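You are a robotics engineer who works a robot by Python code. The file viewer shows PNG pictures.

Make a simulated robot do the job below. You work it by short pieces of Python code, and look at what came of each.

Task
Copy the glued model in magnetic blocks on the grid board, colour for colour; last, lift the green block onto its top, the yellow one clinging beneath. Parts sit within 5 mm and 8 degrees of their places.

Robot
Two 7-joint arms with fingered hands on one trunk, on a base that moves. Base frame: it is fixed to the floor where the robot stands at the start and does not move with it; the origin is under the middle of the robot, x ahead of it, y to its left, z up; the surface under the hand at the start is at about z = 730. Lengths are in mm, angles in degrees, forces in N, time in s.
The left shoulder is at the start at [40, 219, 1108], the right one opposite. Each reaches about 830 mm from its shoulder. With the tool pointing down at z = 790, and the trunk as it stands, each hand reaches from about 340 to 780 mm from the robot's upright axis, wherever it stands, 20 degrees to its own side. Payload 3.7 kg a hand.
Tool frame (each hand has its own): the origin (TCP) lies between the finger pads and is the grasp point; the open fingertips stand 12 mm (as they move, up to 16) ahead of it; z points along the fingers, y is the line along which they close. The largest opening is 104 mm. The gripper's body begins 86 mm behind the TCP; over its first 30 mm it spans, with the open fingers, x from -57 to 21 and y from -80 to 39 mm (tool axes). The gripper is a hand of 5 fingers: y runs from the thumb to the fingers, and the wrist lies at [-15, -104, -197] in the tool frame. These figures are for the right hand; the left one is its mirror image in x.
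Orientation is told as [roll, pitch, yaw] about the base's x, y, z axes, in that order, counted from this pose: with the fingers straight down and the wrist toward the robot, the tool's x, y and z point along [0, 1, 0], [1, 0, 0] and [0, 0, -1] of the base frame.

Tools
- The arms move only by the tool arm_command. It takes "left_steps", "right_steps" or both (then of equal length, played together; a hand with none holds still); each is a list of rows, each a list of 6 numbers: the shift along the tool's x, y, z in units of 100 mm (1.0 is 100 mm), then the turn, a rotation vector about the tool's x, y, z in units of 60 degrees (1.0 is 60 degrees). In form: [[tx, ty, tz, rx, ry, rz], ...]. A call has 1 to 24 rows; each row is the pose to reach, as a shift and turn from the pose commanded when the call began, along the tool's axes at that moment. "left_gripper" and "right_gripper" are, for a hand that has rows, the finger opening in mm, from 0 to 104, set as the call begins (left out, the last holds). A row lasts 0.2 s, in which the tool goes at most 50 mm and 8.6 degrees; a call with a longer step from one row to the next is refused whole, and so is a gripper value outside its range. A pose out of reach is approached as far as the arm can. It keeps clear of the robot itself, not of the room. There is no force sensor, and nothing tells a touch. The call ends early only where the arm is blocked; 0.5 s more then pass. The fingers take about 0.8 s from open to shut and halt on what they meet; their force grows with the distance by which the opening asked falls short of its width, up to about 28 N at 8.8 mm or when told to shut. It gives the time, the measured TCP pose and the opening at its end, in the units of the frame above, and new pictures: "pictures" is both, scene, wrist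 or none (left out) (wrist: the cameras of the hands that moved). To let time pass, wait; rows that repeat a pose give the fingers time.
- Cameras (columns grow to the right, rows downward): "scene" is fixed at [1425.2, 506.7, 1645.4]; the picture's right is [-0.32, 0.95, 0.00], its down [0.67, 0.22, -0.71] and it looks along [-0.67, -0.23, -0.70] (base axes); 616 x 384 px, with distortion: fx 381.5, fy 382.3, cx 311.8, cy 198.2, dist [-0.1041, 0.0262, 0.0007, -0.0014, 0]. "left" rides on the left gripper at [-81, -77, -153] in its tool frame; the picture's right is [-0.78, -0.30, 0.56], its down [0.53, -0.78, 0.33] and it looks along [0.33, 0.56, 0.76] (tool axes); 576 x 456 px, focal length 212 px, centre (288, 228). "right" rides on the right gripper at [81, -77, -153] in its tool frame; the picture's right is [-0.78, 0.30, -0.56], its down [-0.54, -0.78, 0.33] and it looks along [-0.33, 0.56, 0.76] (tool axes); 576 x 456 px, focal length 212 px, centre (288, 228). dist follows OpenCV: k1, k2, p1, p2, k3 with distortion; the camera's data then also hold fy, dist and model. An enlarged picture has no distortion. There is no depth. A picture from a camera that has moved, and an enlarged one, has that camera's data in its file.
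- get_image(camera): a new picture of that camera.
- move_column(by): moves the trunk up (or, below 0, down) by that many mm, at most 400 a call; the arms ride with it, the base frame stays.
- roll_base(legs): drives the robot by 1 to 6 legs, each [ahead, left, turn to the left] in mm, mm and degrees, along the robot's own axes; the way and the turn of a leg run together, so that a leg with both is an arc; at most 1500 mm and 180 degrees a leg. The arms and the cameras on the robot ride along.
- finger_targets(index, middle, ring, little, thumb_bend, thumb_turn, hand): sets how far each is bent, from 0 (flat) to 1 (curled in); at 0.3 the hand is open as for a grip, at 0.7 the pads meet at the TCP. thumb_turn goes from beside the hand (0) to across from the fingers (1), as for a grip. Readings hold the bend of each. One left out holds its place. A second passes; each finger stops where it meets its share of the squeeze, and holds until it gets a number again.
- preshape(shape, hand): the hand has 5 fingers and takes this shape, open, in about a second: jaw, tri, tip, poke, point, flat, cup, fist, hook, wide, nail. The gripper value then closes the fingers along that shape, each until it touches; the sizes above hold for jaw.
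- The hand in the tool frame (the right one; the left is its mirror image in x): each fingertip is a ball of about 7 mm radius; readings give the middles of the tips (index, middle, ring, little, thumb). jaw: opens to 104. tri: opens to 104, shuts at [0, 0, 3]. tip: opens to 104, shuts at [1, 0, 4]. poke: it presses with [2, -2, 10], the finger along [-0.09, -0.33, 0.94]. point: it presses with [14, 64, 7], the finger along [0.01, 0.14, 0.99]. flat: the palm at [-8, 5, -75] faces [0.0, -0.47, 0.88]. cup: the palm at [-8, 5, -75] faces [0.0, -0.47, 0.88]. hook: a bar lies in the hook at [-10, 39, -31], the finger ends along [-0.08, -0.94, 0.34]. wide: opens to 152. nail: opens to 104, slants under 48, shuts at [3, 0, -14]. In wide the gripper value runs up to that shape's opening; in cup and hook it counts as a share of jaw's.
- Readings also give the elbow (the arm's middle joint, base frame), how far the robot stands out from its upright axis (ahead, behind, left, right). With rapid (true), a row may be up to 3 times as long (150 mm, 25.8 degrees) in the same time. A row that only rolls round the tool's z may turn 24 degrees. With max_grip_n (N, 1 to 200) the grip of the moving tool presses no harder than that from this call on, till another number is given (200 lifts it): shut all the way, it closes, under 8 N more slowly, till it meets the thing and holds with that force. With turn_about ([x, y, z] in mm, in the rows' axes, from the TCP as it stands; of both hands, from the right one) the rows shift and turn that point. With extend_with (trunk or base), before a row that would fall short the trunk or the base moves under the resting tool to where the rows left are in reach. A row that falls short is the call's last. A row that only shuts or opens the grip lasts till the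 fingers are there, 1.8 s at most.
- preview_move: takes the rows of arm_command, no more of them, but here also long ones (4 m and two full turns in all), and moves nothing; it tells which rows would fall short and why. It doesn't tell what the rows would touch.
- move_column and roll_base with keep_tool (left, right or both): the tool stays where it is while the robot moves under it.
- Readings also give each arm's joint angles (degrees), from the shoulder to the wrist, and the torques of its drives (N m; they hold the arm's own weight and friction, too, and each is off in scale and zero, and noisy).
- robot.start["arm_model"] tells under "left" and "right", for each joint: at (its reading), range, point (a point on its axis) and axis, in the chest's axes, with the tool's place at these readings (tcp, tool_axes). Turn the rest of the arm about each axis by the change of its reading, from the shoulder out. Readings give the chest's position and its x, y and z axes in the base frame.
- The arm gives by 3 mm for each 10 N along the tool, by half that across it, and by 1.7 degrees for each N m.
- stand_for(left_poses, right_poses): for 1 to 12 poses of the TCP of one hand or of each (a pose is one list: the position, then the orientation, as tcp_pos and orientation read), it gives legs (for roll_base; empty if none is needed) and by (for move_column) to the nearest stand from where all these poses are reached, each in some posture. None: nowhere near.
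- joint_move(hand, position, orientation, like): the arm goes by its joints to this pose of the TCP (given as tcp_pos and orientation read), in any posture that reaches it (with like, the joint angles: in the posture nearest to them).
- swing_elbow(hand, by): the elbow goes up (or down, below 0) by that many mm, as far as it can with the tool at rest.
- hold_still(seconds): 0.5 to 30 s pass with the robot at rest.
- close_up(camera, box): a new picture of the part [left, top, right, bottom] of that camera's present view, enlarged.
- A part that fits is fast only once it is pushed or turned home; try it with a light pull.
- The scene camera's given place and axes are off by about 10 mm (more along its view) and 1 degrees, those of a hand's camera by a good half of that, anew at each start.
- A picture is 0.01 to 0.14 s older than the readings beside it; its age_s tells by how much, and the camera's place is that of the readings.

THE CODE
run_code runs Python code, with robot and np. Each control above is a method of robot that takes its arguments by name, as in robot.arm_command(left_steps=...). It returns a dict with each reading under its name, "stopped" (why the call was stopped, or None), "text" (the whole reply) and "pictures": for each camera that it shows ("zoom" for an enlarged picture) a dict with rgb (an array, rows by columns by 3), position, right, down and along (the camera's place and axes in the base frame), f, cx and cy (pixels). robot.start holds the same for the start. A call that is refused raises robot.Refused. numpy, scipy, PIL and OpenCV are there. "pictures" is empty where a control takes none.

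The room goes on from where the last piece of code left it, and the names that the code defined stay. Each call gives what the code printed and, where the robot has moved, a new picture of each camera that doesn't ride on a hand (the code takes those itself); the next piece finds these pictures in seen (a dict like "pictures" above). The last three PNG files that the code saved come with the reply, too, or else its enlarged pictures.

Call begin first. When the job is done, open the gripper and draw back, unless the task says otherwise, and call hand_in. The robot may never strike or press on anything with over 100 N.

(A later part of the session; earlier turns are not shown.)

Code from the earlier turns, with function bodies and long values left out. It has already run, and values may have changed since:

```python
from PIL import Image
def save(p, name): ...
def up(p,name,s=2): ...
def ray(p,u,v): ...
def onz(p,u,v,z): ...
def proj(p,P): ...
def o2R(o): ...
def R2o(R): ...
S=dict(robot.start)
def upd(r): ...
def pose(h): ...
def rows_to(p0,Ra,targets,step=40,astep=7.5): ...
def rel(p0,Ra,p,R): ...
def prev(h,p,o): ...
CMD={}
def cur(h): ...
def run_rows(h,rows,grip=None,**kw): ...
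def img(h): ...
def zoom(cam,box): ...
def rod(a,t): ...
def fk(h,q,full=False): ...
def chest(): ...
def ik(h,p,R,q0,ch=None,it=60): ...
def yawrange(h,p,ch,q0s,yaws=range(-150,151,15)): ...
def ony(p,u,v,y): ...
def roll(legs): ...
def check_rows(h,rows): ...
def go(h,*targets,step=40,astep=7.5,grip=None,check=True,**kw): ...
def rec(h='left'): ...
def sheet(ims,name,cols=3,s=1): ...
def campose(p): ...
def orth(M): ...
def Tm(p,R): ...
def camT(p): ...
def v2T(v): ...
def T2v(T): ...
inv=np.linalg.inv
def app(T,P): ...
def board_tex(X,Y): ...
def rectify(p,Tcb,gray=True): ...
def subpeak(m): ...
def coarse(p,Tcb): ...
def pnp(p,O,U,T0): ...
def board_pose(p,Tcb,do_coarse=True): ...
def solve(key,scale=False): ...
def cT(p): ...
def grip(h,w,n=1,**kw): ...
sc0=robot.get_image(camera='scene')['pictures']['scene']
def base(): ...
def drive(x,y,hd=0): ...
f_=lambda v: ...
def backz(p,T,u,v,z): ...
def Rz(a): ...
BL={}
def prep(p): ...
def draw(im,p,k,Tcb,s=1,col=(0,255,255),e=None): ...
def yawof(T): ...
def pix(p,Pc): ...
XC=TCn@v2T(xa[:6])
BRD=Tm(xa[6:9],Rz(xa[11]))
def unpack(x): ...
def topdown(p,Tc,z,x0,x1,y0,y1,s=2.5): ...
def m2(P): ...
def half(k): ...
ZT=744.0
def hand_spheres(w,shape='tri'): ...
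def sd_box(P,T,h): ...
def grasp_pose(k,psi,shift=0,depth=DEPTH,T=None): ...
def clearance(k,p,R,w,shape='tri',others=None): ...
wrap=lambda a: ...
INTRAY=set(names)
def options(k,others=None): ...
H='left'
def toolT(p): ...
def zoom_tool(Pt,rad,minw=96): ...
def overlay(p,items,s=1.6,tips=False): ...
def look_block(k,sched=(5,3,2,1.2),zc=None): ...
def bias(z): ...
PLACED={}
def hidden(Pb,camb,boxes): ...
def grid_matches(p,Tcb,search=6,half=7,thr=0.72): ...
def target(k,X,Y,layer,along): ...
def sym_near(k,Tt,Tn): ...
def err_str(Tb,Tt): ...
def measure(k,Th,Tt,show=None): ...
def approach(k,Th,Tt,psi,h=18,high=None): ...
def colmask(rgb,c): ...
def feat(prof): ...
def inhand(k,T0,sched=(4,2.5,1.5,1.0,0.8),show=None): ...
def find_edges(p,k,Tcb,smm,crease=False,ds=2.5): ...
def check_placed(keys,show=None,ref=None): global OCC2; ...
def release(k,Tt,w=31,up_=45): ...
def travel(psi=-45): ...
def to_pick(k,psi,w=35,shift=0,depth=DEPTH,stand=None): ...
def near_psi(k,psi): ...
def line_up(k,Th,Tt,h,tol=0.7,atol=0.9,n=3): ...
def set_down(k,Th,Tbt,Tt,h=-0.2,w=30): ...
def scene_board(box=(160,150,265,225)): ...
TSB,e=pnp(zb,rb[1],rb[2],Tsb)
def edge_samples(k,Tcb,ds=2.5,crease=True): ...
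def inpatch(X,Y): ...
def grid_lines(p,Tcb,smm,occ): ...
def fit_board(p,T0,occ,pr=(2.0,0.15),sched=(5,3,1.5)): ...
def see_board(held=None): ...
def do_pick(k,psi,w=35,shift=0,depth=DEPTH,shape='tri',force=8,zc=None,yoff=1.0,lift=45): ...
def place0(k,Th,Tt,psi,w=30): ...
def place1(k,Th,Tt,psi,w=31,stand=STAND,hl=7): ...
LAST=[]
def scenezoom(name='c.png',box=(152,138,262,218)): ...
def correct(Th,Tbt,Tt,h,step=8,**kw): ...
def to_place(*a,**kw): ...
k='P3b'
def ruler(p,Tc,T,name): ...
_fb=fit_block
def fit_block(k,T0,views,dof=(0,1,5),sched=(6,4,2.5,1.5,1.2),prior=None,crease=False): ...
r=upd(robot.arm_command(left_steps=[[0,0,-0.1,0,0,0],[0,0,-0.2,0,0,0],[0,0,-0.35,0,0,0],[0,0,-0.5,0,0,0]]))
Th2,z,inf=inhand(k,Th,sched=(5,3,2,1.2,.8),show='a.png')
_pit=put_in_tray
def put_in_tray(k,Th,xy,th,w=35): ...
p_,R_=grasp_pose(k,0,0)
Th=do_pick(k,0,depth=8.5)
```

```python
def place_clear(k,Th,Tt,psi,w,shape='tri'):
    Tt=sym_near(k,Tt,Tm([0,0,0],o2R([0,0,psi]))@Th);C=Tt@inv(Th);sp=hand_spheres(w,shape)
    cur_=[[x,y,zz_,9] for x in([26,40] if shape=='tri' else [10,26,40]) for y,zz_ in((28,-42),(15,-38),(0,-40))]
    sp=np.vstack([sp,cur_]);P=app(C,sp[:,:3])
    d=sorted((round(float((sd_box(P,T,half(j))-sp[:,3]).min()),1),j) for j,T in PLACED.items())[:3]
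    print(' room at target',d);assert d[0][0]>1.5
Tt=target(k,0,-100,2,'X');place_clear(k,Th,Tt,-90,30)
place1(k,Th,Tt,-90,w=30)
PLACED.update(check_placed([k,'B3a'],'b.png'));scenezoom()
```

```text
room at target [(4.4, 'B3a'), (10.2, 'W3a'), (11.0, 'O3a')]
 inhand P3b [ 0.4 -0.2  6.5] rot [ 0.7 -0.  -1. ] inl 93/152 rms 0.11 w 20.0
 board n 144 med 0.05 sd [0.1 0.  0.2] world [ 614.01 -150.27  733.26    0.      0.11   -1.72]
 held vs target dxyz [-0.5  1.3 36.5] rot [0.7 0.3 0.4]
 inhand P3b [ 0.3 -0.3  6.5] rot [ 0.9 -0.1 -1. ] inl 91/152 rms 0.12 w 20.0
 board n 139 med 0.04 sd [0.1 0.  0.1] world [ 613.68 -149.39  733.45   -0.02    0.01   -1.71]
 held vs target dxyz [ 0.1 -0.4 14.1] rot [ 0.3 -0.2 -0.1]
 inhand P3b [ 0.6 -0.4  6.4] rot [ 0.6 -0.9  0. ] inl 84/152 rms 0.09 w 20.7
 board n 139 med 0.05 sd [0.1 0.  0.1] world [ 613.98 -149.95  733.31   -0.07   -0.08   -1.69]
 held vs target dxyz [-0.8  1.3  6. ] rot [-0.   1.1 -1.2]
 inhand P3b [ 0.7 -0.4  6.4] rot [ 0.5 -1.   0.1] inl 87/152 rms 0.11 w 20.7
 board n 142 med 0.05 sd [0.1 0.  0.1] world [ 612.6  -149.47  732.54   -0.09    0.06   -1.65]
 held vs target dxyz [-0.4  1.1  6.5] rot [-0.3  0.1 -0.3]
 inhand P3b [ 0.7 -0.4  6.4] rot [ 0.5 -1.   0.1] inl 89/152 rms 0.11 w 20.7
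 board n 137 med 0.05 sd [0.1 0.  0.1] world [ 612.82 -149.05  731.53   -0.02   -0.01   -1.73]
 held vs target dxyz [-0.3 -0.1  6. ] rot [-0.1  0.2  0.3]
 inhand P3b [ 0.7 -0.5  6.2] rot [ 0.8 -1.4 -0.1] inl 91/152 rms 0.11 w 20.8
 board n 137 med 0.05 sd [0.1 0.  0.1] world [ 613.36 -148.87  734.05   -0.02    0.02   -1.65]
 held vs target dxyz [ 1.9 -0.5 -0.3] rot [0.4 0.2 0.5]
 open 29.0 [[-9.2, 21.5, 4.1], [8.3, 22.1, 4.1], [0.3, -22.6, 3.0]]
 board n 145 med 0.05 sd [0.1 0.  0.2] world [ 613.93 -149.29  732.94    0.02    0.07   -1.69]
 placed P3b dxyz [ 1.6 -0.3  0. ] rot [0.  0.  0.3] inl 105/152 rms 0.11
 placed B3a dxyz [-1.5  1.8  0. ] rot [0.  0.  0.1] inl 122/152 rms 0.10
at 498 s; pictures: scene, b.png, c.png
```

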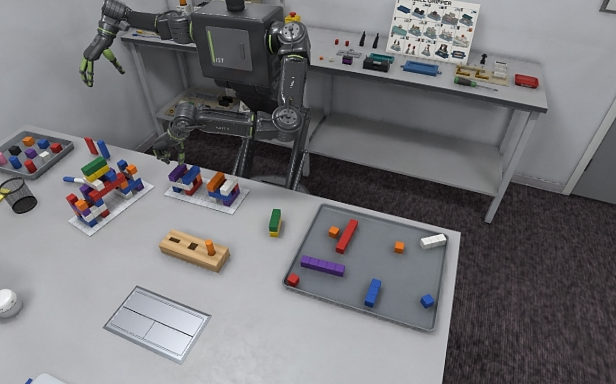

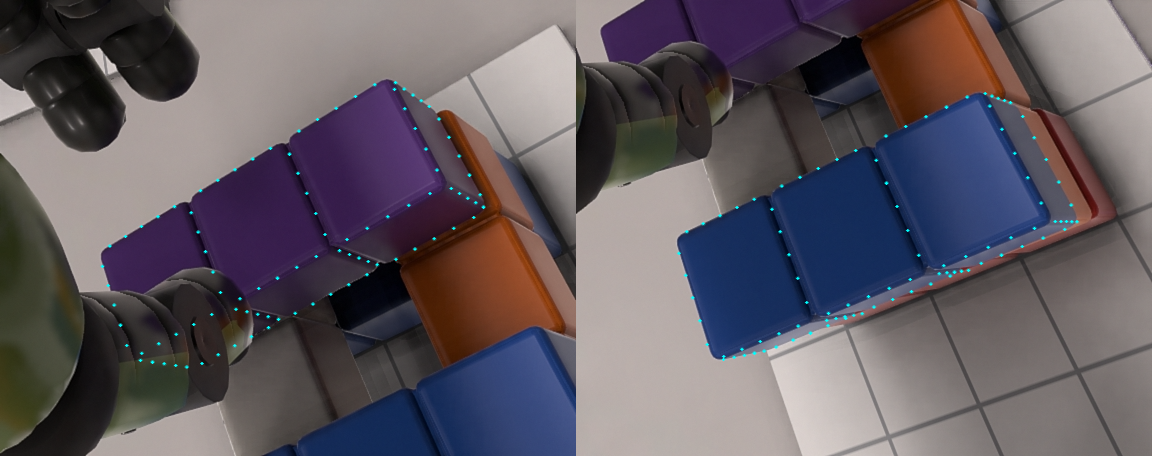

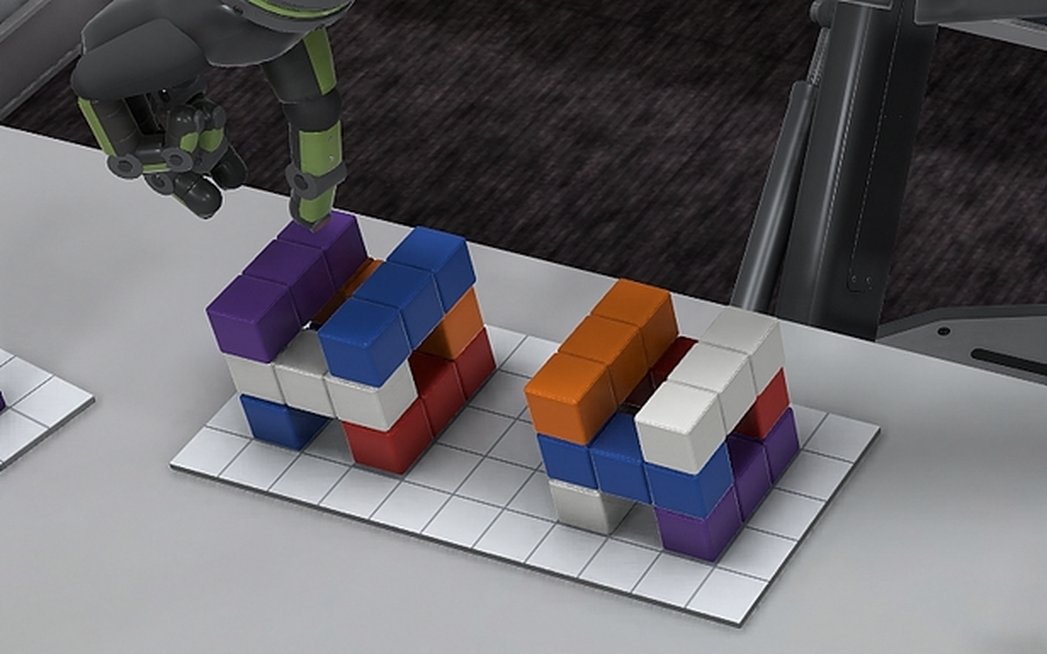

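```python
STAND3=(165,-230)
k='P5'
print(clearance(k,*grasp_pose(k,1),35))
to_pick(k,1);Th=do_pick(k,1,force=10)
Tt=target(k,-25,0,3,'Y');place_clear(k,Th,Tt,0,31)
place1(k,Th,Tt,0,w=31,stand=STAND3)
PLACED.update(check_placed([k,'B3a','P3b'],'b.png'));scenezoom()
```

```text
(34.1, 'R5')
 look P5 [787.2 328.8 744. ] 91.2 inl 158/232 dz -0.1 tool-cmd [-1.2  1.  -1.4]
 look P5 [788.4 328.4 744. ] 91.1 inl 140/232 dz 0.4 tool-cmd [ 0.8 -0.8 -1.3]
 clearance (33.7, 'R5')
 look P5 [789.1 327.9 744. ] 91.0 inl 144/232 dz -0.1 tool-cmd [ 1.3 -1.  -0.4]
 before closing, off by [-0.4  0.3  1.2]
 inhand P5 [-0.8  0.   7.9] rot [-0.4 -0.  -0.6] inl 131/232 rms 0.11 w 21.2
 room at target [(24.6, 'B3a'), (25.0, 'O3b'), (43.1, 'R3a')]
 inhand P5 [-0.6  0.   9.5] rot [ 1.2  1.2 -1.8] inl 126/232 rms 0.15 w 18.7
 board n 106 med 0.03 sd [0.1 0.1 0.2] world [ 611.76 -151.16  732.29   -0.04    0.05   -1.71]
 held vs target dxyz [ 0.8 -1.2 31.7] rot [1.4 1.6 0.9]
 inhand P5 [-0.8 -0.1  9.3] rot [ 1.4 -0.5  0. ] inl 128/232 rms 0.14 w 18.7
 board n 100 med 0.03 sd [0.1 0.1 0.2] world [ 613.68 -150.91  733.36   -0.03   -0.     -1.77]
 held vs target dxyz [-1.3  0.2 14.8] rot [-1.6  0.  -2.1]
 inhand P5 [-0.7  0.   9.3] rot [ 1.3 -0.3  0.1] inl 127/232 rms 0.13 w 18.7
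 board n 106 med 0.03 sd [0.1 0.1 0.2] world [ 612.32 -150.2   732.94    0.04    0.07   -1.73]
 held vs target dxyz [0.4 0.9 8. ] rot [ 0.2 -0.2  0. ]
 inhand P5 [-0.2  0.1  9.7] rot [ 1.6  1.1 -0.7] inl 125/232 rms 0.15 w 18.7
 board n 108 med 0.04 sd [0.1 0.1 0.2] world [ 612.85 -149.71  732.03   -0.03    0.04   -1.67]
 held vs target dxyz [0.2 0.4 6.9] rot [1.4 0.7 0.8]
 inhand P5 [-0.8  0.1  9.5] rot [ 1.5 -0.5  0.2] inl 126/232 rms 0.14 w 18.7
 board n 104 med 0.04 sd [0.1 0.1 0.2] world [ 613.6  -150.99  732.9    -0.06   -0.03   -1.66]
 held vs target dxyz [ 0.5 -0.7  7.4] rot [-1.5 -0.1 -0.5]
 inhand P5 [-0.8  0.1  9.5] rot [ 1.5 -1.3  0.3] inl 123/232 rms 0.15 w 18.7
 board n 103 med 0.03 sd [0.1 0.1 0.2] world [ 613.28 -149.98  733.33    0.01    0.01   -1.73]
 held vs target dxyz [ 0.5  0.1 -0.5] rot [-0.7  0.2 -0.2]
 open 29.1 [[-8.4, 22.7, 4.3], [9.4, 23.0, 4.0], [-0.2, -23.1, 3.4]]
 board n 98 med 0.04 sd [0.1 0.1 0.2] world [ 613.79 -150.81  733.48   -0.04    0.01   -1.75]
 placed P5 dxyz [-0.3  0.1  0. ] rot [ 0.   0.  -0.3] inl 143/232 rms 0.14
 placed B3a dxyz [-1.4  1.6  0. ] rot [0.  0.  0.2] inl 75/118 rms 0.14
 placed P3b dxyz [ 1.7 -0.3  0. ] rot [0.  0.  0.3] inl 93/136 rms 0.09
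at 532 s; pictures: scene, a.png, b.png, c.png
```

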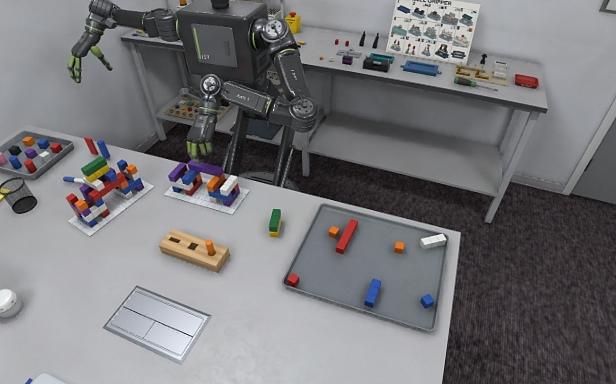

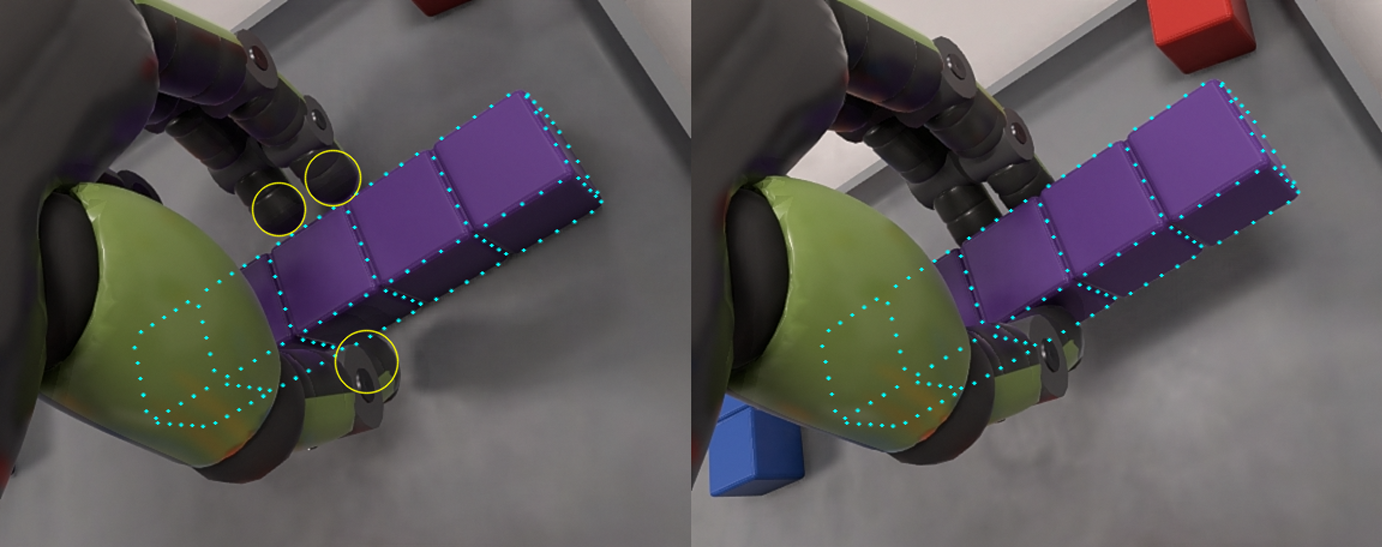

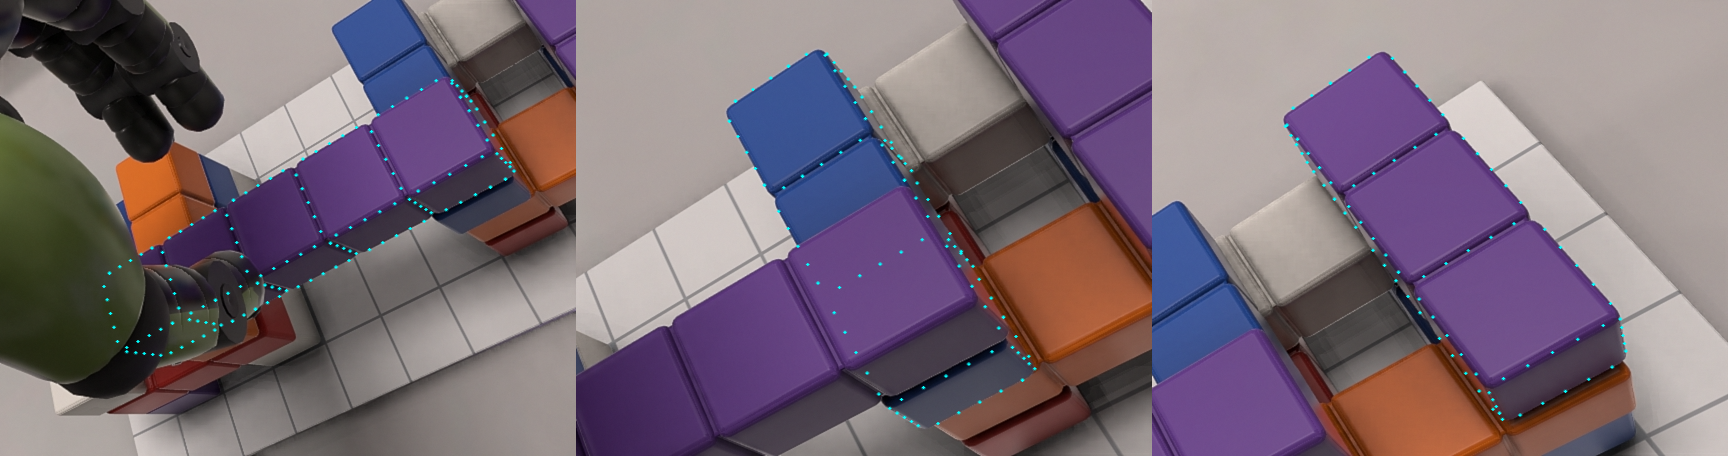

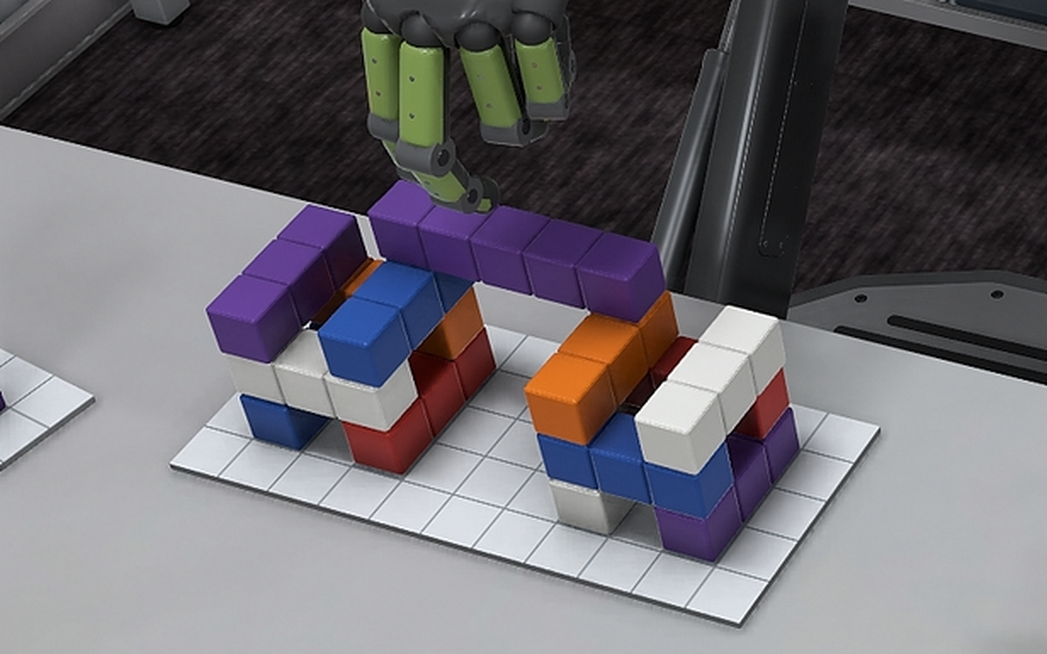

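```python
for j in('B1','O1a','O1b','R1'):
    th=yawof(BL[j])
    for psi in sorted(wrap(th+a) for a in(0,90,180,270)):
        print(j,round(psi),[(sh,d,clearance(j,*grasp_pose(j,psi,0,d),34,sh)) for sh in('tri','tip') for d in(8,6.5)])
```

```text
B1 -138 [('tri', 8, (1.8, 'rim')), ('tri', 6.5, (2.8, 'rim')), ('tip', 8, (1.8, 'rim')), ('tip', 6.5, (2.8, 'rim'))]
B1 -48 [('tri', 8, (1.1, 'rim')), ('tri', 6.5, (2.1, 'rim')), ('tip', 8, (1.1, 'rim')), ('tip', 6.5, (2.1, 'rim'))]
B1 42 [('tri', 8, (-2.2, 'rim')), ('tri', 6.5, (-0.8, 'rim')), ('tip', 8, (1.7, 'rim')), ('tip', 6.5, (2.6, 'rim'))]
B1 132 [('tri', 8, (-2.3, 'rim')), ('tri', 6.5, (-0.8, 'rim')), ('tip', 8, (0.9, 'rim')), ('tip', 6.5, (1.9, 'rim'))]
O1a -102 [('tri', 8, (-5.4, 'R5')), ('tri', 6.5, (-4.4, 'R5')), ('tip', 8, (-5.4, 'R5')), ('tip', 6.5, (-4.4, 'R5'))]
O1a -12 [('tri', 8, (15.5, 'R5')), ('tri', 6.5, (15.5, 'R5')), ('tip', 8, (18.6, 'R5')), ('tip', 6.5, (18.8, 'R5'))]
O1a 78 [('tri', 8, (-10.0, 'R5')), ('tri', 6.5, (-9.6, 'R5')), ('tip', 8, (-7.2, 'R5')), ('tip', 6.5, (-6.3, 'R5'))]
O1a 168 [('tri', 8, (9.9, 'R5')), ('tri', 6.5, (10.1, 'R5')), ('tip', 8, (18.5, 'R5')), ('tip', 6.5, (18.7, 'R5'))]
O1b -178 [('tri', 8, (42.0, 'W3b')), ('tri', 6.5, (42.3, 'W3b')), ('tip', 8, (50.5, 'W3b')), ('tip', 6.5, (50.7, 'W3b'))]
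O1b -88 [('tri', 8, (38.3, 'W3b')), ('tri', 6.5, (38.8, 'W3b')), ('tip', 8, (38.3, 'W3b')), ('tip', 6.5, (38.8, 'W3b'))]
O1b 2 [('tri', 8, (51.4, 'W3b')), ('tri', 6.5, (51.6, 'W3b')), ('tip', 8, (51.4, 'W3b')), ('tip', 6.5, (51.6, 'W3b'))]
O1b 92 [('tri', 8, (22.9, 'W3b')), ('tri', 6.5, (23.4, 'W3b')), ('tip', 8, (33.1, 'W3b')), ('tip', 6.5, (33.7, 'W3b'))]
R1 -105 [('tri', 8, (-2.3, 'rim')), ('tri', 6.5, (-0.8, 'rim')), ('tip', 8, (-2.3, 'rim')), ('tip', 6.5, (-0.8, 'rim'))]
R1 -15 [('tri', 8, (-2.3, 'rim')), ('tri', 6.5, (-0.8, 'rim')), ('tip', 8, (-2.3, 'rim')), ('tip', 6.5, (-0.8, 'rim'))]
R1 75 [('tri', 8, (-1.8, 'rim')), ('tri', 6.5, (-0.3, 'rim')), ('tip', 8, (-1.8, 'rim')), ('tip', 6.5, (-0.3, 'rim'))]
R1 165 [('tri', 8, (-1.8, 'rim')), ('tri', 6.5, (-0.3, 'rim')), ('tip', 8, (-1.8, 'rim')), ('tip', 6.5, (-0.3, 'rim'))]
at 532 s; pictures: none, as the robot has not moved
```

```python
k='B1'
to_pick(k,-48,w=34,depth=7);Th=do_pick(k,-48,w=34,depth=7,yoff=1.5,force=7)
print(S['left_fingertips'])
```

```text
look B1 [811.6 625.1 744. ] 42.2 inl 70/72 dz 0.2 tool-cmd [0.8 0.4 1.3]
 look B1 [811.8 625.6 744. ] 42.5 inl 57/72 dz -0.1 tool-cmd [ 1.3 -0.7 -0.6]
 clearance (3.6, 'rim')
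 look B1 [810.9 625.7 744. ] 42.1 inl 70/72 dz -0.1 tool-cmd [0.1 0.7 0. ]
 before closing, off by [-0.7  1.1  0.6]
 inhand B1 [-0.8  0.3  9.7] rot [ 2.3  1.1 -1.6] inl 58/72 rms 0.06 w 19.8
[[-8.5, 17.9, 5.6], [7.7, 17.4, 3.8], [24.9, -4.3, -65.8], [36.7, -6.3, -70.6], [0.6, -18.5, 2.8]]
at 548 s; pictures: scene, a.png
```

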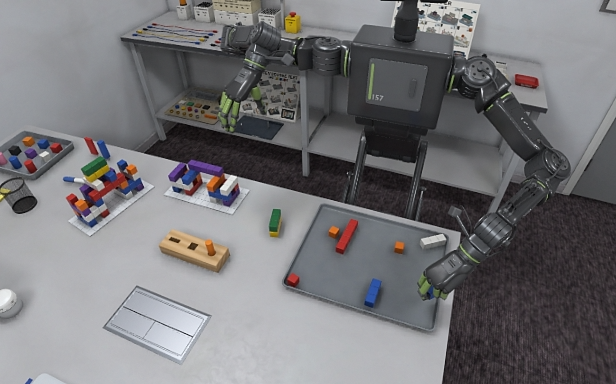

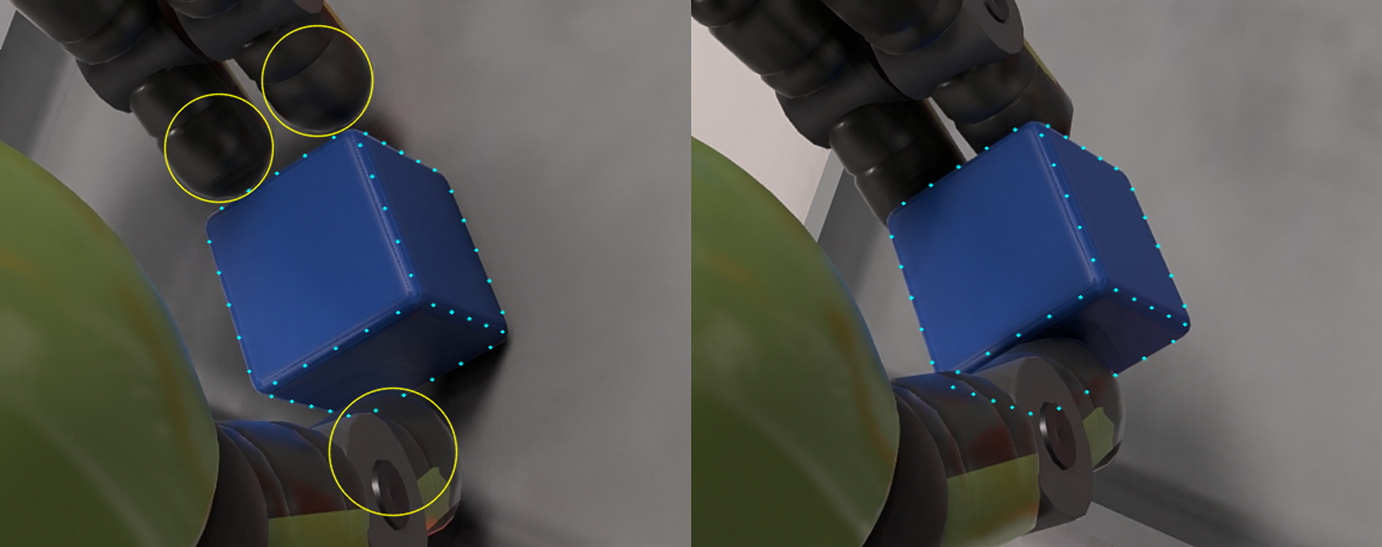

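```python
Th_pick=Th.copy()
Tt=target(k,-25,100,3,'Y');place_clear(k,Th,Tt,0,31)
to_place(k,Th,Tt,0,h=35)
Th,Tbt,Tt,p=measure(k,Th,Tt);correct(Th,Tbt,Tt,14)
Th,Tbt,Tt,p=measure(k,Th,Tt);correct(Th,Tbt,Tt,7,step=4)
Th,Tbt,Tt,p=measure(k,Th,Tt,'a.png')
def two_view(k,Th,Tbt):
    Tb=Tbt@Th;c=proj(sc0,app(Tm([27,8,2],np.eye(3))@BRD,Tb[:3,3]))[0]
    zs=dict(zoom('scene',[150,135,262,222]))
    Tsb,n,e,sd=fit_board(zs,TSB,list(PLACED.items())+[(k,Tb)],pr=(1.0,0.05),sched=(3,1.5))
    zs2=dict(zoom('scene',[c[0]-32,c[1]-20,c[0]+32,c[1]+20]))
    z=zoom_tool(Th[:3,3],20+12.5*int(k[1])*1.05)
    T2,inf=fit_block(k,Tb,[(z,Tbt@XC),(zs2,inv(Tsb))],dof=range(6),sched=(2.4,1.5,1,.8),crease=True,prior=[5]*6)
    print(' scene board',n,round(e,2),T2v(inv(TSB)@Tsb),' two-view minus hand-view',err_str(T2,Tb),inf['inl'],inf['tot'])
    Image.fromarray(overlay(zs2,[(k,Tsb@T2)],1.6)).save('b.png');return T2
T2=two_view(k,Th,Tbt)
```

```text
room at target [(11.5, 'W3d'), (23.2, 'P5'), (27.2, 'O3b')]
 inhand B1 [-1.2 -0.4  9.6] rot [ 0.9 -0.6 -1.2] inl 51/72 rms 0.10 w 18.4
 board n 97 med 0.05 sd [0.1 0.  0.2] world [ 612.57 -149.35  733.07   -0.01    0.11   -1.62]
 held vs target dxyz [-0.7 -3.4 33.9] rot [-1.4 -1.2 -0.5]
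 inhand B1 [-1.3 -0.4  9.5] rot [ 0.5 -1.  -0.6] inl 50/72 rms 0.08 w 18.5
 board n 102 med 0.06 sd [0.1 0.  0.2] world [ 613.77 -149.49  734.2     0.04    0.07   -1.67]
 held vs target dxyz [ 0.2  1.3 14.1] rot [-0.4 -0.7 -0.8]
 inhand B1 [-1.4 -0.7  9.2] rot [ 1.  -0.6 -0.7] inl 48/72 rms 0.08 w 18.5
 board n 88 med 0.05 sd [0.1 0.  0.2] world [ 612.51 -150.    733.26   -0.08    0.08   -1.69]
 held vs target dxyz [0.9 0.7 6. ] rot [0.3 0.6 0. ]
 scene board 130 0.02 [-0.09  0.26  0.07  0.03  0.02  0.03]  two-view minus hand-view dxyz [-0.3 -0.3  0.5] rot [ 0.1 -0.3  0.1] 84 144
at 559 s; pictures: scene, a.png, b.png
```

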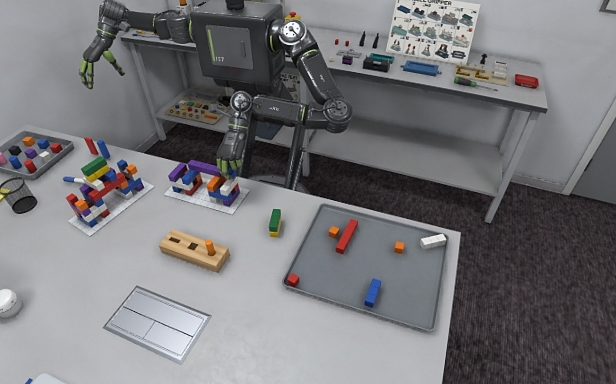

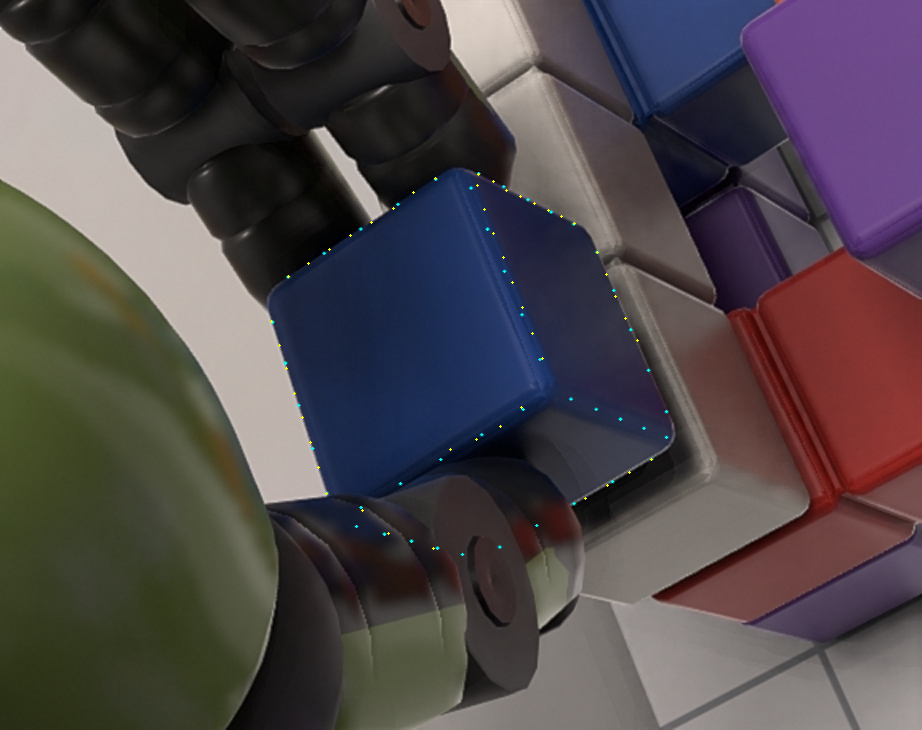

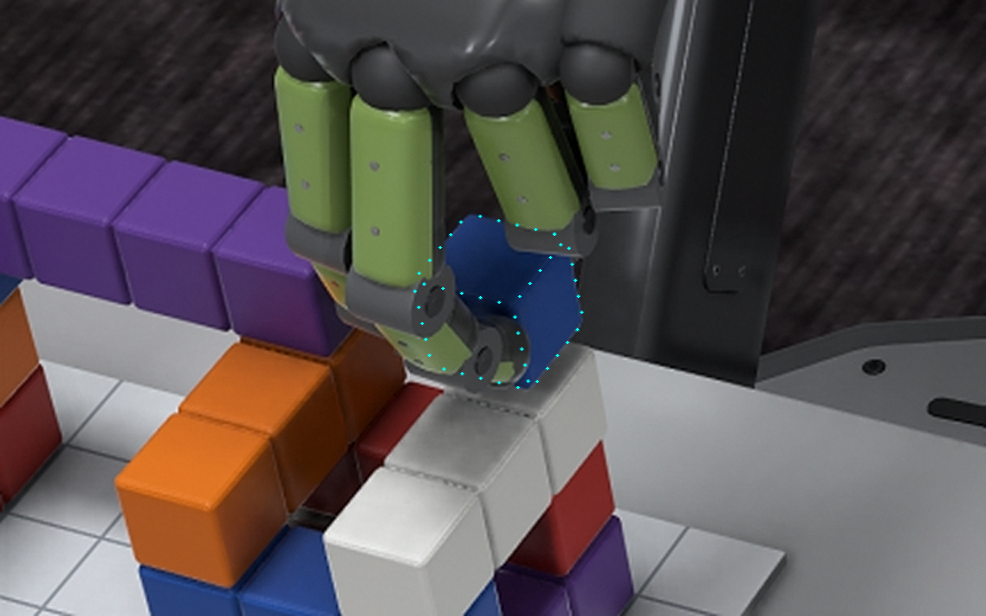

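```python
def finish(k,Th,Tbt,Tt,w=31):
    correct(Th,Tbt,Tt,0.0,step=3.5)
    Th,Tbt,Tt,p=measure(k,Th,Tt);e=(Tbt@Th)[:3,3]-Tt[:3,3]
    if e[2]>1.2 and np.linalg.norm(e[:2])<2:
        correct(Th,Tbt,Tt,0.0,step=4);Th,Tbt,Tt,p=measure(k,Th,Tt);e=(Tbt@Th)[:3,3]-Tt[:3,3]
    LAST[:]=[Th,Tbt,Tt]
    if e[2]>1.6 or np.linalg.norm(e[:2])>2.0: raise RuntimeError('not seated')
    release(k,Tt,w)
finish(k,Th,Tbt,Tt)
PLACED.update(check_placed([k,'W3d'],'b.png'));scenezoom()
k='O1a'
to_pick(k,-12,w=34,depth=8.5);Th=do_pick(k,-12,w=34,depth=8.5,force=7)
```

```text
inhand B1 [-1.4 -0.7  9.1] rot [ 1.3 -0.4 -0.8] inl 50/72 rms 0.09 w 18.5
 board n 96 med 0.04 sd [0.1 0.  0.2] world [ 613.04 -150.68  733.54   -0.12    0.02   -1.68]
 held vs target dxyz [ 0.   0.3 -0.2] rot [0.4 0.2 0.2]
 open 29.7 [[-8.7, 23.0, 3.9], [7.7, 23.1, 4.2], [-0.3, -24.2, 3.3]]
 board n 112 med 0.05 sd [0.1 0.  0.2] world [ 612.82 -150.76  733.61   -0.02   -0.     -1.76]
 placed B1 dxyz [-0.   0.2  0. ] rot [0.  0.  0.2] inl 57/72 rms 0.13
 placed W3d dxyz [-0.9  1.7  0. ] rot [ 0.   0.  -0.4] inl 112/123 rms 0.17
 look O1a [659. 322. 744.] 77.0 inl 70/72 dz 0.4 tool-cmd [-1.3  0.7  1.2]
 look O1a [658.1 322.6 744. ] 76.9 inl 59/72 dz 0.3 tool-cmd [-1.2 -0.6  0.1]
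 clearance (16.4, 'R5')
 look O1a [658.  323.3 744. ] 76.7 inl 67/72 dz 0.2 tool-cmd [-1.3  1.   0.7]
 before closing, off by [-0.9  0.2  0.7]
 inhand O1a [-1.3 -0.3  7. ] rot [ 0.7  0.7 -1.2] inl 60/72 rms 0.09 w 20.4
at 578 s; pictures: scene, b.png, c.png, a.png
```

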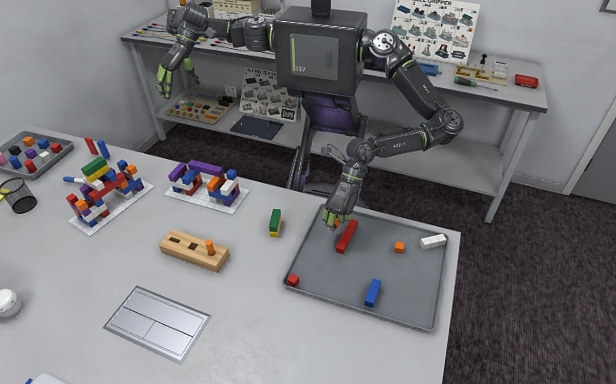

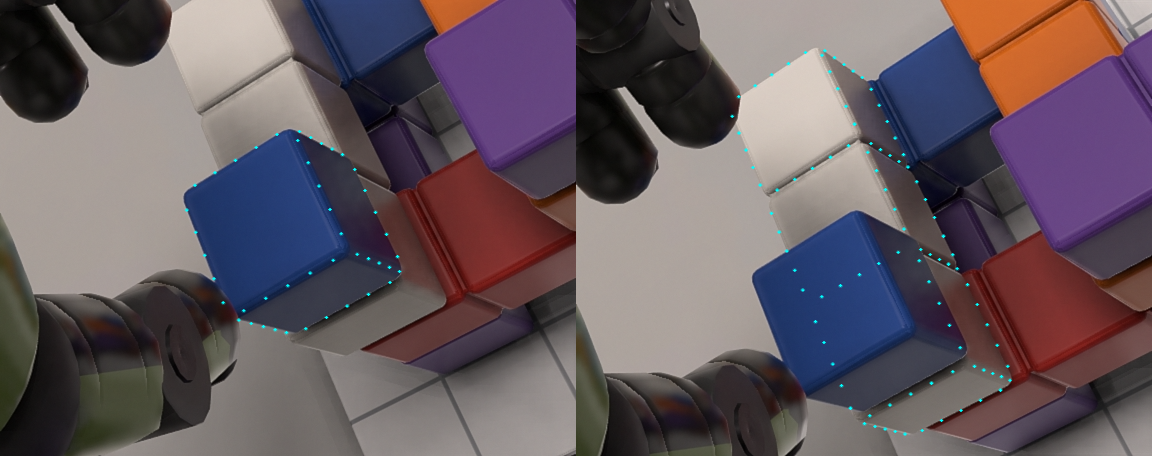

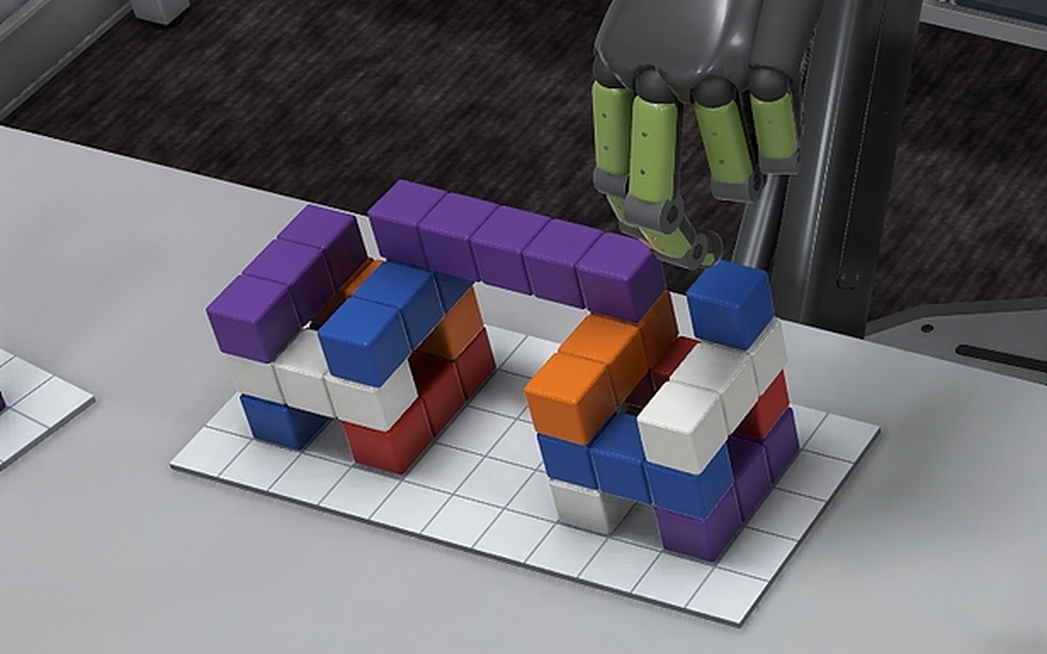

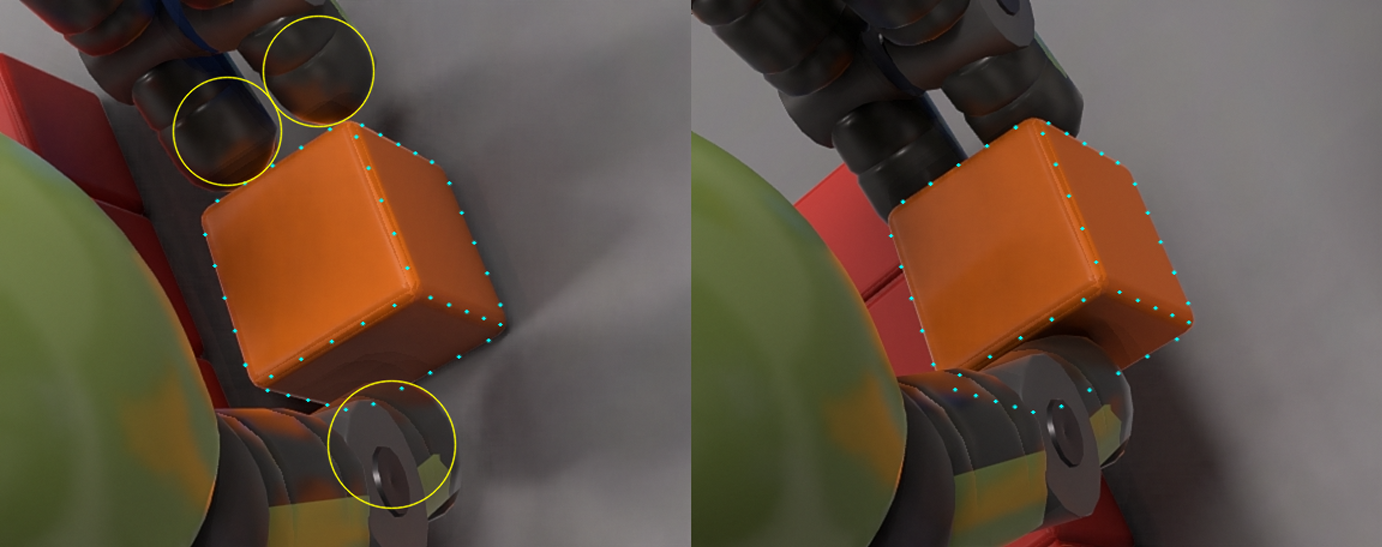

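```python
Tt=target(k,25,100,3,'Y');place_clear(k,Th,Tt,0,30)
place1(k,Th,Tt,0,w=30)
PLACED.update(check_placed([k,'B1','W3d'],'b.png'));scenezoom()
print(options('R5'))
```

```text
room at target [(2.7, 'B1'), (8.3, 'W3d'), (28.2, 'O3b')]
 inhand O1a [-0.5 -0.4  7.9] rot [ 1.1  2.5 -0.9] inl 58/72 rms 0.13 w 20.6
 board n 100 med 0.05 sd [0.1 0.  0.2] world [ 612.63 -149.7   733.51   -0.02    0.07   -1.59]
 held vs target dxyz [-0.9  1.8 31.8] rot [ 1.8  0.5 -0.6]
 inhand O1a [-0.5 -0.4  7.9] rot [ 1.3  2.6 -1. ] inl 57/72 rms 0.10 w 20.6
 board n 99 med 0.06 sd [0.  0.  0.2] world [ 613.28 -150.17  733.73   -0.11   -0.01   -1.67]
 held vs target dxyz [ 0.6  1.1 15. ] rot [0.2 0.2 0.1]
 inhand O1a [-0.5 -0.5  7.9] rot [ 1.9  2.6 -1. ] inl 59/72 rms 0.12 w 20.6
 board n 98 med 0.06 sd [0.  0.  0.2] world [ 612.52 -148.64  733.67   -0.04    0.04   -1.75]
 held vs target dxyz [ 0.9 -0.6  8.1] rot [ 0.2  0.8 -0. ]
 inhand O1a [-0.6 -0.5  7.8] rot [ 1.9  2.6 -1. ] inl 61/72 rms 0.13 w 20.6
 board n 100 med 0.06 sd [0.1 0.  0.2] world [ 612.5  -149.7   732.87   -0.07    0.06   -1.7 ]
 held vs target dxyz [-0.6 -0.1  7.4] rot [ 0.1 -0.3 -0. ]
 inhand O1a [-0.6 -0.5  7.8] rot [ 1.9  2.7 -0.9] inl 56/72 rms 0.13 w 20.6
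 board n 102 med 0.06 sd [0.  0.  0.2] world [ 612.12 -149.87  733.35   -0.06    0.11   -1.66]
 held vs target dxyz [0.4 0.9 1.1] rot [ 0.2 -0.2 -0. ]
 open 29.5 [[-8.6, 21.7, 3.6], [9.0, 22.4, 4.3], [-0.3, -22.5, 3.0]]
 board n 104 med 0.04 sd [0.1 0.  0.2] world [ 613.4  -150.59  733.01   -0.03    0.06   -1.67]
 placed O1a dxyz [0.3 0.8 0. ] rot [0. 0. 0.] inl 51/72 rms 0.13
 placed B1 dxyz [0.1 0.5 0. ] rot [ 0.   0.  -0.1] inl 46/72 rms 0.07
 placed W3d dxyz [-0.7  2.   0. ] rot [ 0.   0.  -0.5] inl 85/99 rms 0.12
[('a', -96, (61.9, 'rim')), ('a', 84, (75.7, 'rim'))]
at 595 s; pictures: scene, b.png, c.png
```

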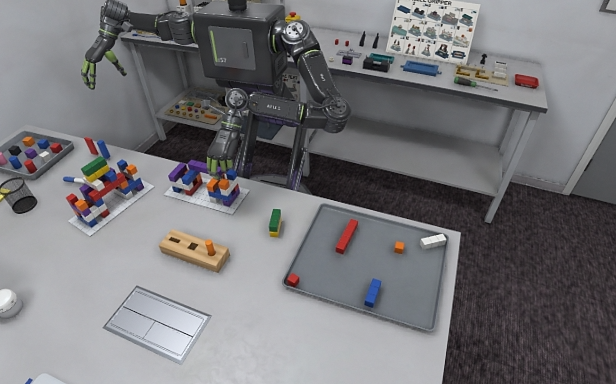

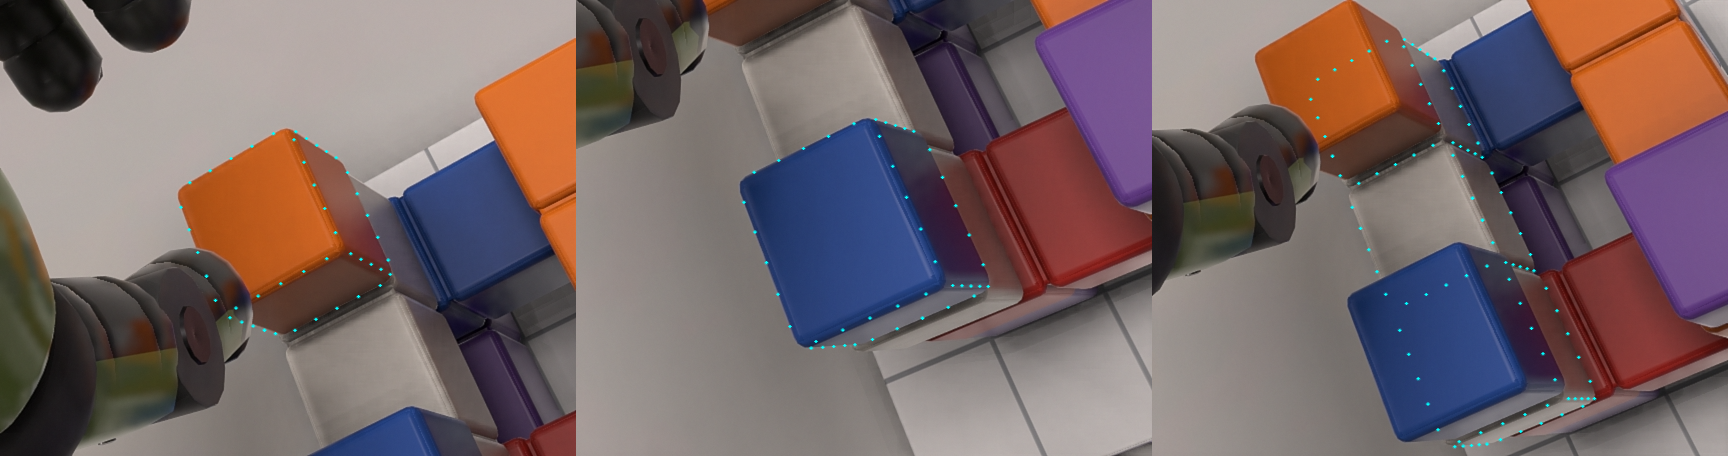

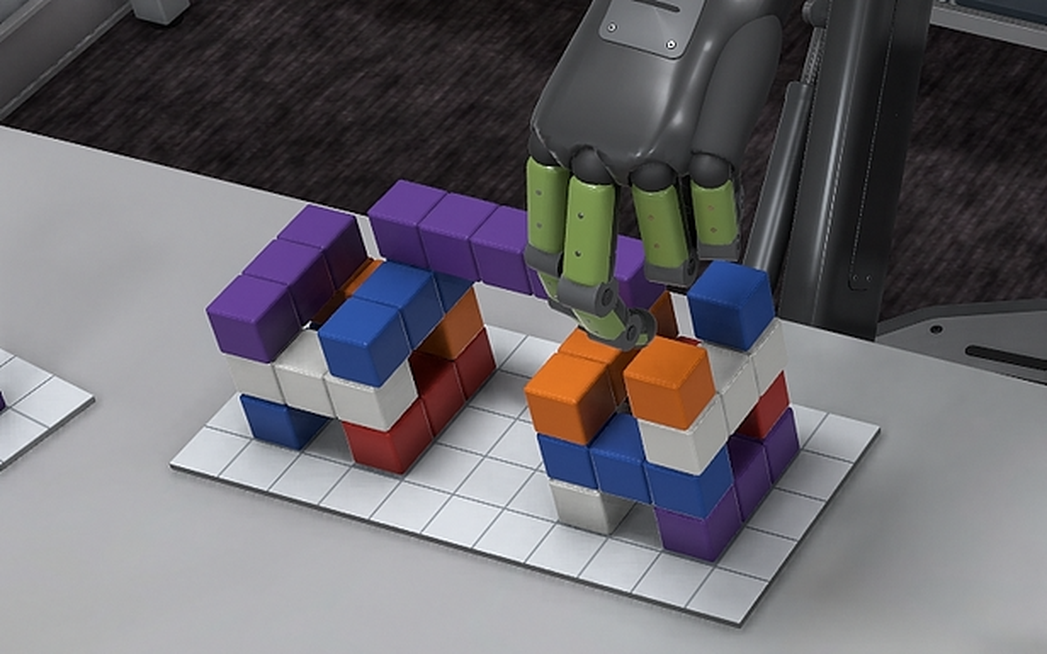

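```python
k='R5'
to_pick(k,-96,depth=9.5);Th=do_pick(k,-96,depth=9.5,force=10)
Tt=target(k,25,0,3,'Y');place_clear(k,Th,Tt,0,30)
place1(k,Th,Tt,0,w=30,stand=STAND3)
PLACED.update(check_placed([k,'P5','P3b'],'b.png'));scenezoom()
```

```text
look R5 [660.5 365.8 744. ] -6.2 inl 160/232 dz -0.1 tool-cmd [-0.2  1.   0.8]
 look R5 [659.2 364.8 744. ] -6.3 inl 147/232 dz -0.1 tool-cmd [-0.2  0.8  1.8]
 clearance (60.8, 'rim')
 look R5 [660.7 364.4 744. ] -6.3 inl 144/232 dz 0.4 tool-cmd [1.2 0.2 0.5]
 before closing, off by [ 0.  -0.3 -1.6]
 look R5 [660.5 364.5 744. ] -6.2 inl 150/232 dz 1.0 tool-cmd [1.3 0.9 1.8]
 before closing, off by [-0.3  0.4  0.9]
 inhand R5 [-0.1 -1.1  7.1] rot [-0.2  0.3  1.2] inl 135/232 rms 0.11 w 19.0
 room at target [(4.0, 'P5'), (26.1, 'O3b'), (26.8, 'B3a')]
 inhand R5 [-0.4 -1.1  6.8] rot [ 0.7 -0.1  1.7] inl 127/232 rms 0.10 w 20.0
 board n 115 med 0.03 sd [0.1 0.1 0.2] world [ 612.72 -151.07  733.09   -0.1    -0.02   -1.56]
 held vs target dxyz [ 2.1 -0.5 35.6] rot [-0.3  1.  -0.7]
 inhand R5 [-0.4 -1.1  6.8] rot [ 1.  -0.2  1.8] inl 111/232 rms 0.11 w 20.0
 board n 94 med 0.04 sd [0.1 0.1 0.2] world [ 612.02 -150.58  733.06    0.01    0.06   -1.67]
 held vs target dxyz [-1.1 -0.3 12.5] rot [-0.1  0.2  0.3]
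 inhand R5 [-0.4 -1.   6.9] rot [ 1.1 -0.2  1.8] inl 108/232 rms 0.11 w 20.0
 board n 92 med 0.05 sd [0.1 0.1 0.2] world [ 613.35 -151.15  733.62   -0.      0.01   -1.81]
 held vs target dxyz [-0.3  0.4  6.6] rot [-0.1  0.4  0. ]
 inhand R5 [-0.4 -1.   6.8] rot [ 1.  -0.4  1.8] inl 108/232 rms 0.10 w 20.0
 board n 91 med 0.04 sd [0.1 0.1 0.2] world [ 612.06 -150.78  733.85   -0.06    0.02   -1.74]
 held vs target dxyz [ 0.8 -0.8  0.2] rot [-0.  -0.2 -0.5]
 open 27.9 [[-9.0, 21.7, 4.1], [8.7, 21.5, 3.9], [-0.2, -22.7, 3.4]]
 board n 98 med 0.04 sd [0.1 0.1 0.2] world [ 613.24 -150.    732.92    0.01   -0.     -1.68]
 placed R5 dxyz [ 0.1 -1.   0. ] rot [0.  0.  0.2] inl 115/232 rms 0.12
 placed P5 dxyz [-0.4  0.1  0. ] rot [ 0.   0.  -0.4] inl 132/200 rms 0.10
 placed P3b dxyz [ 1.7 -0.4  0. ] rot [0.  0.  0.3] inl 88/136 rms 0.10
at 628 s; pictures: scene, a.png, b.png, c.png
```

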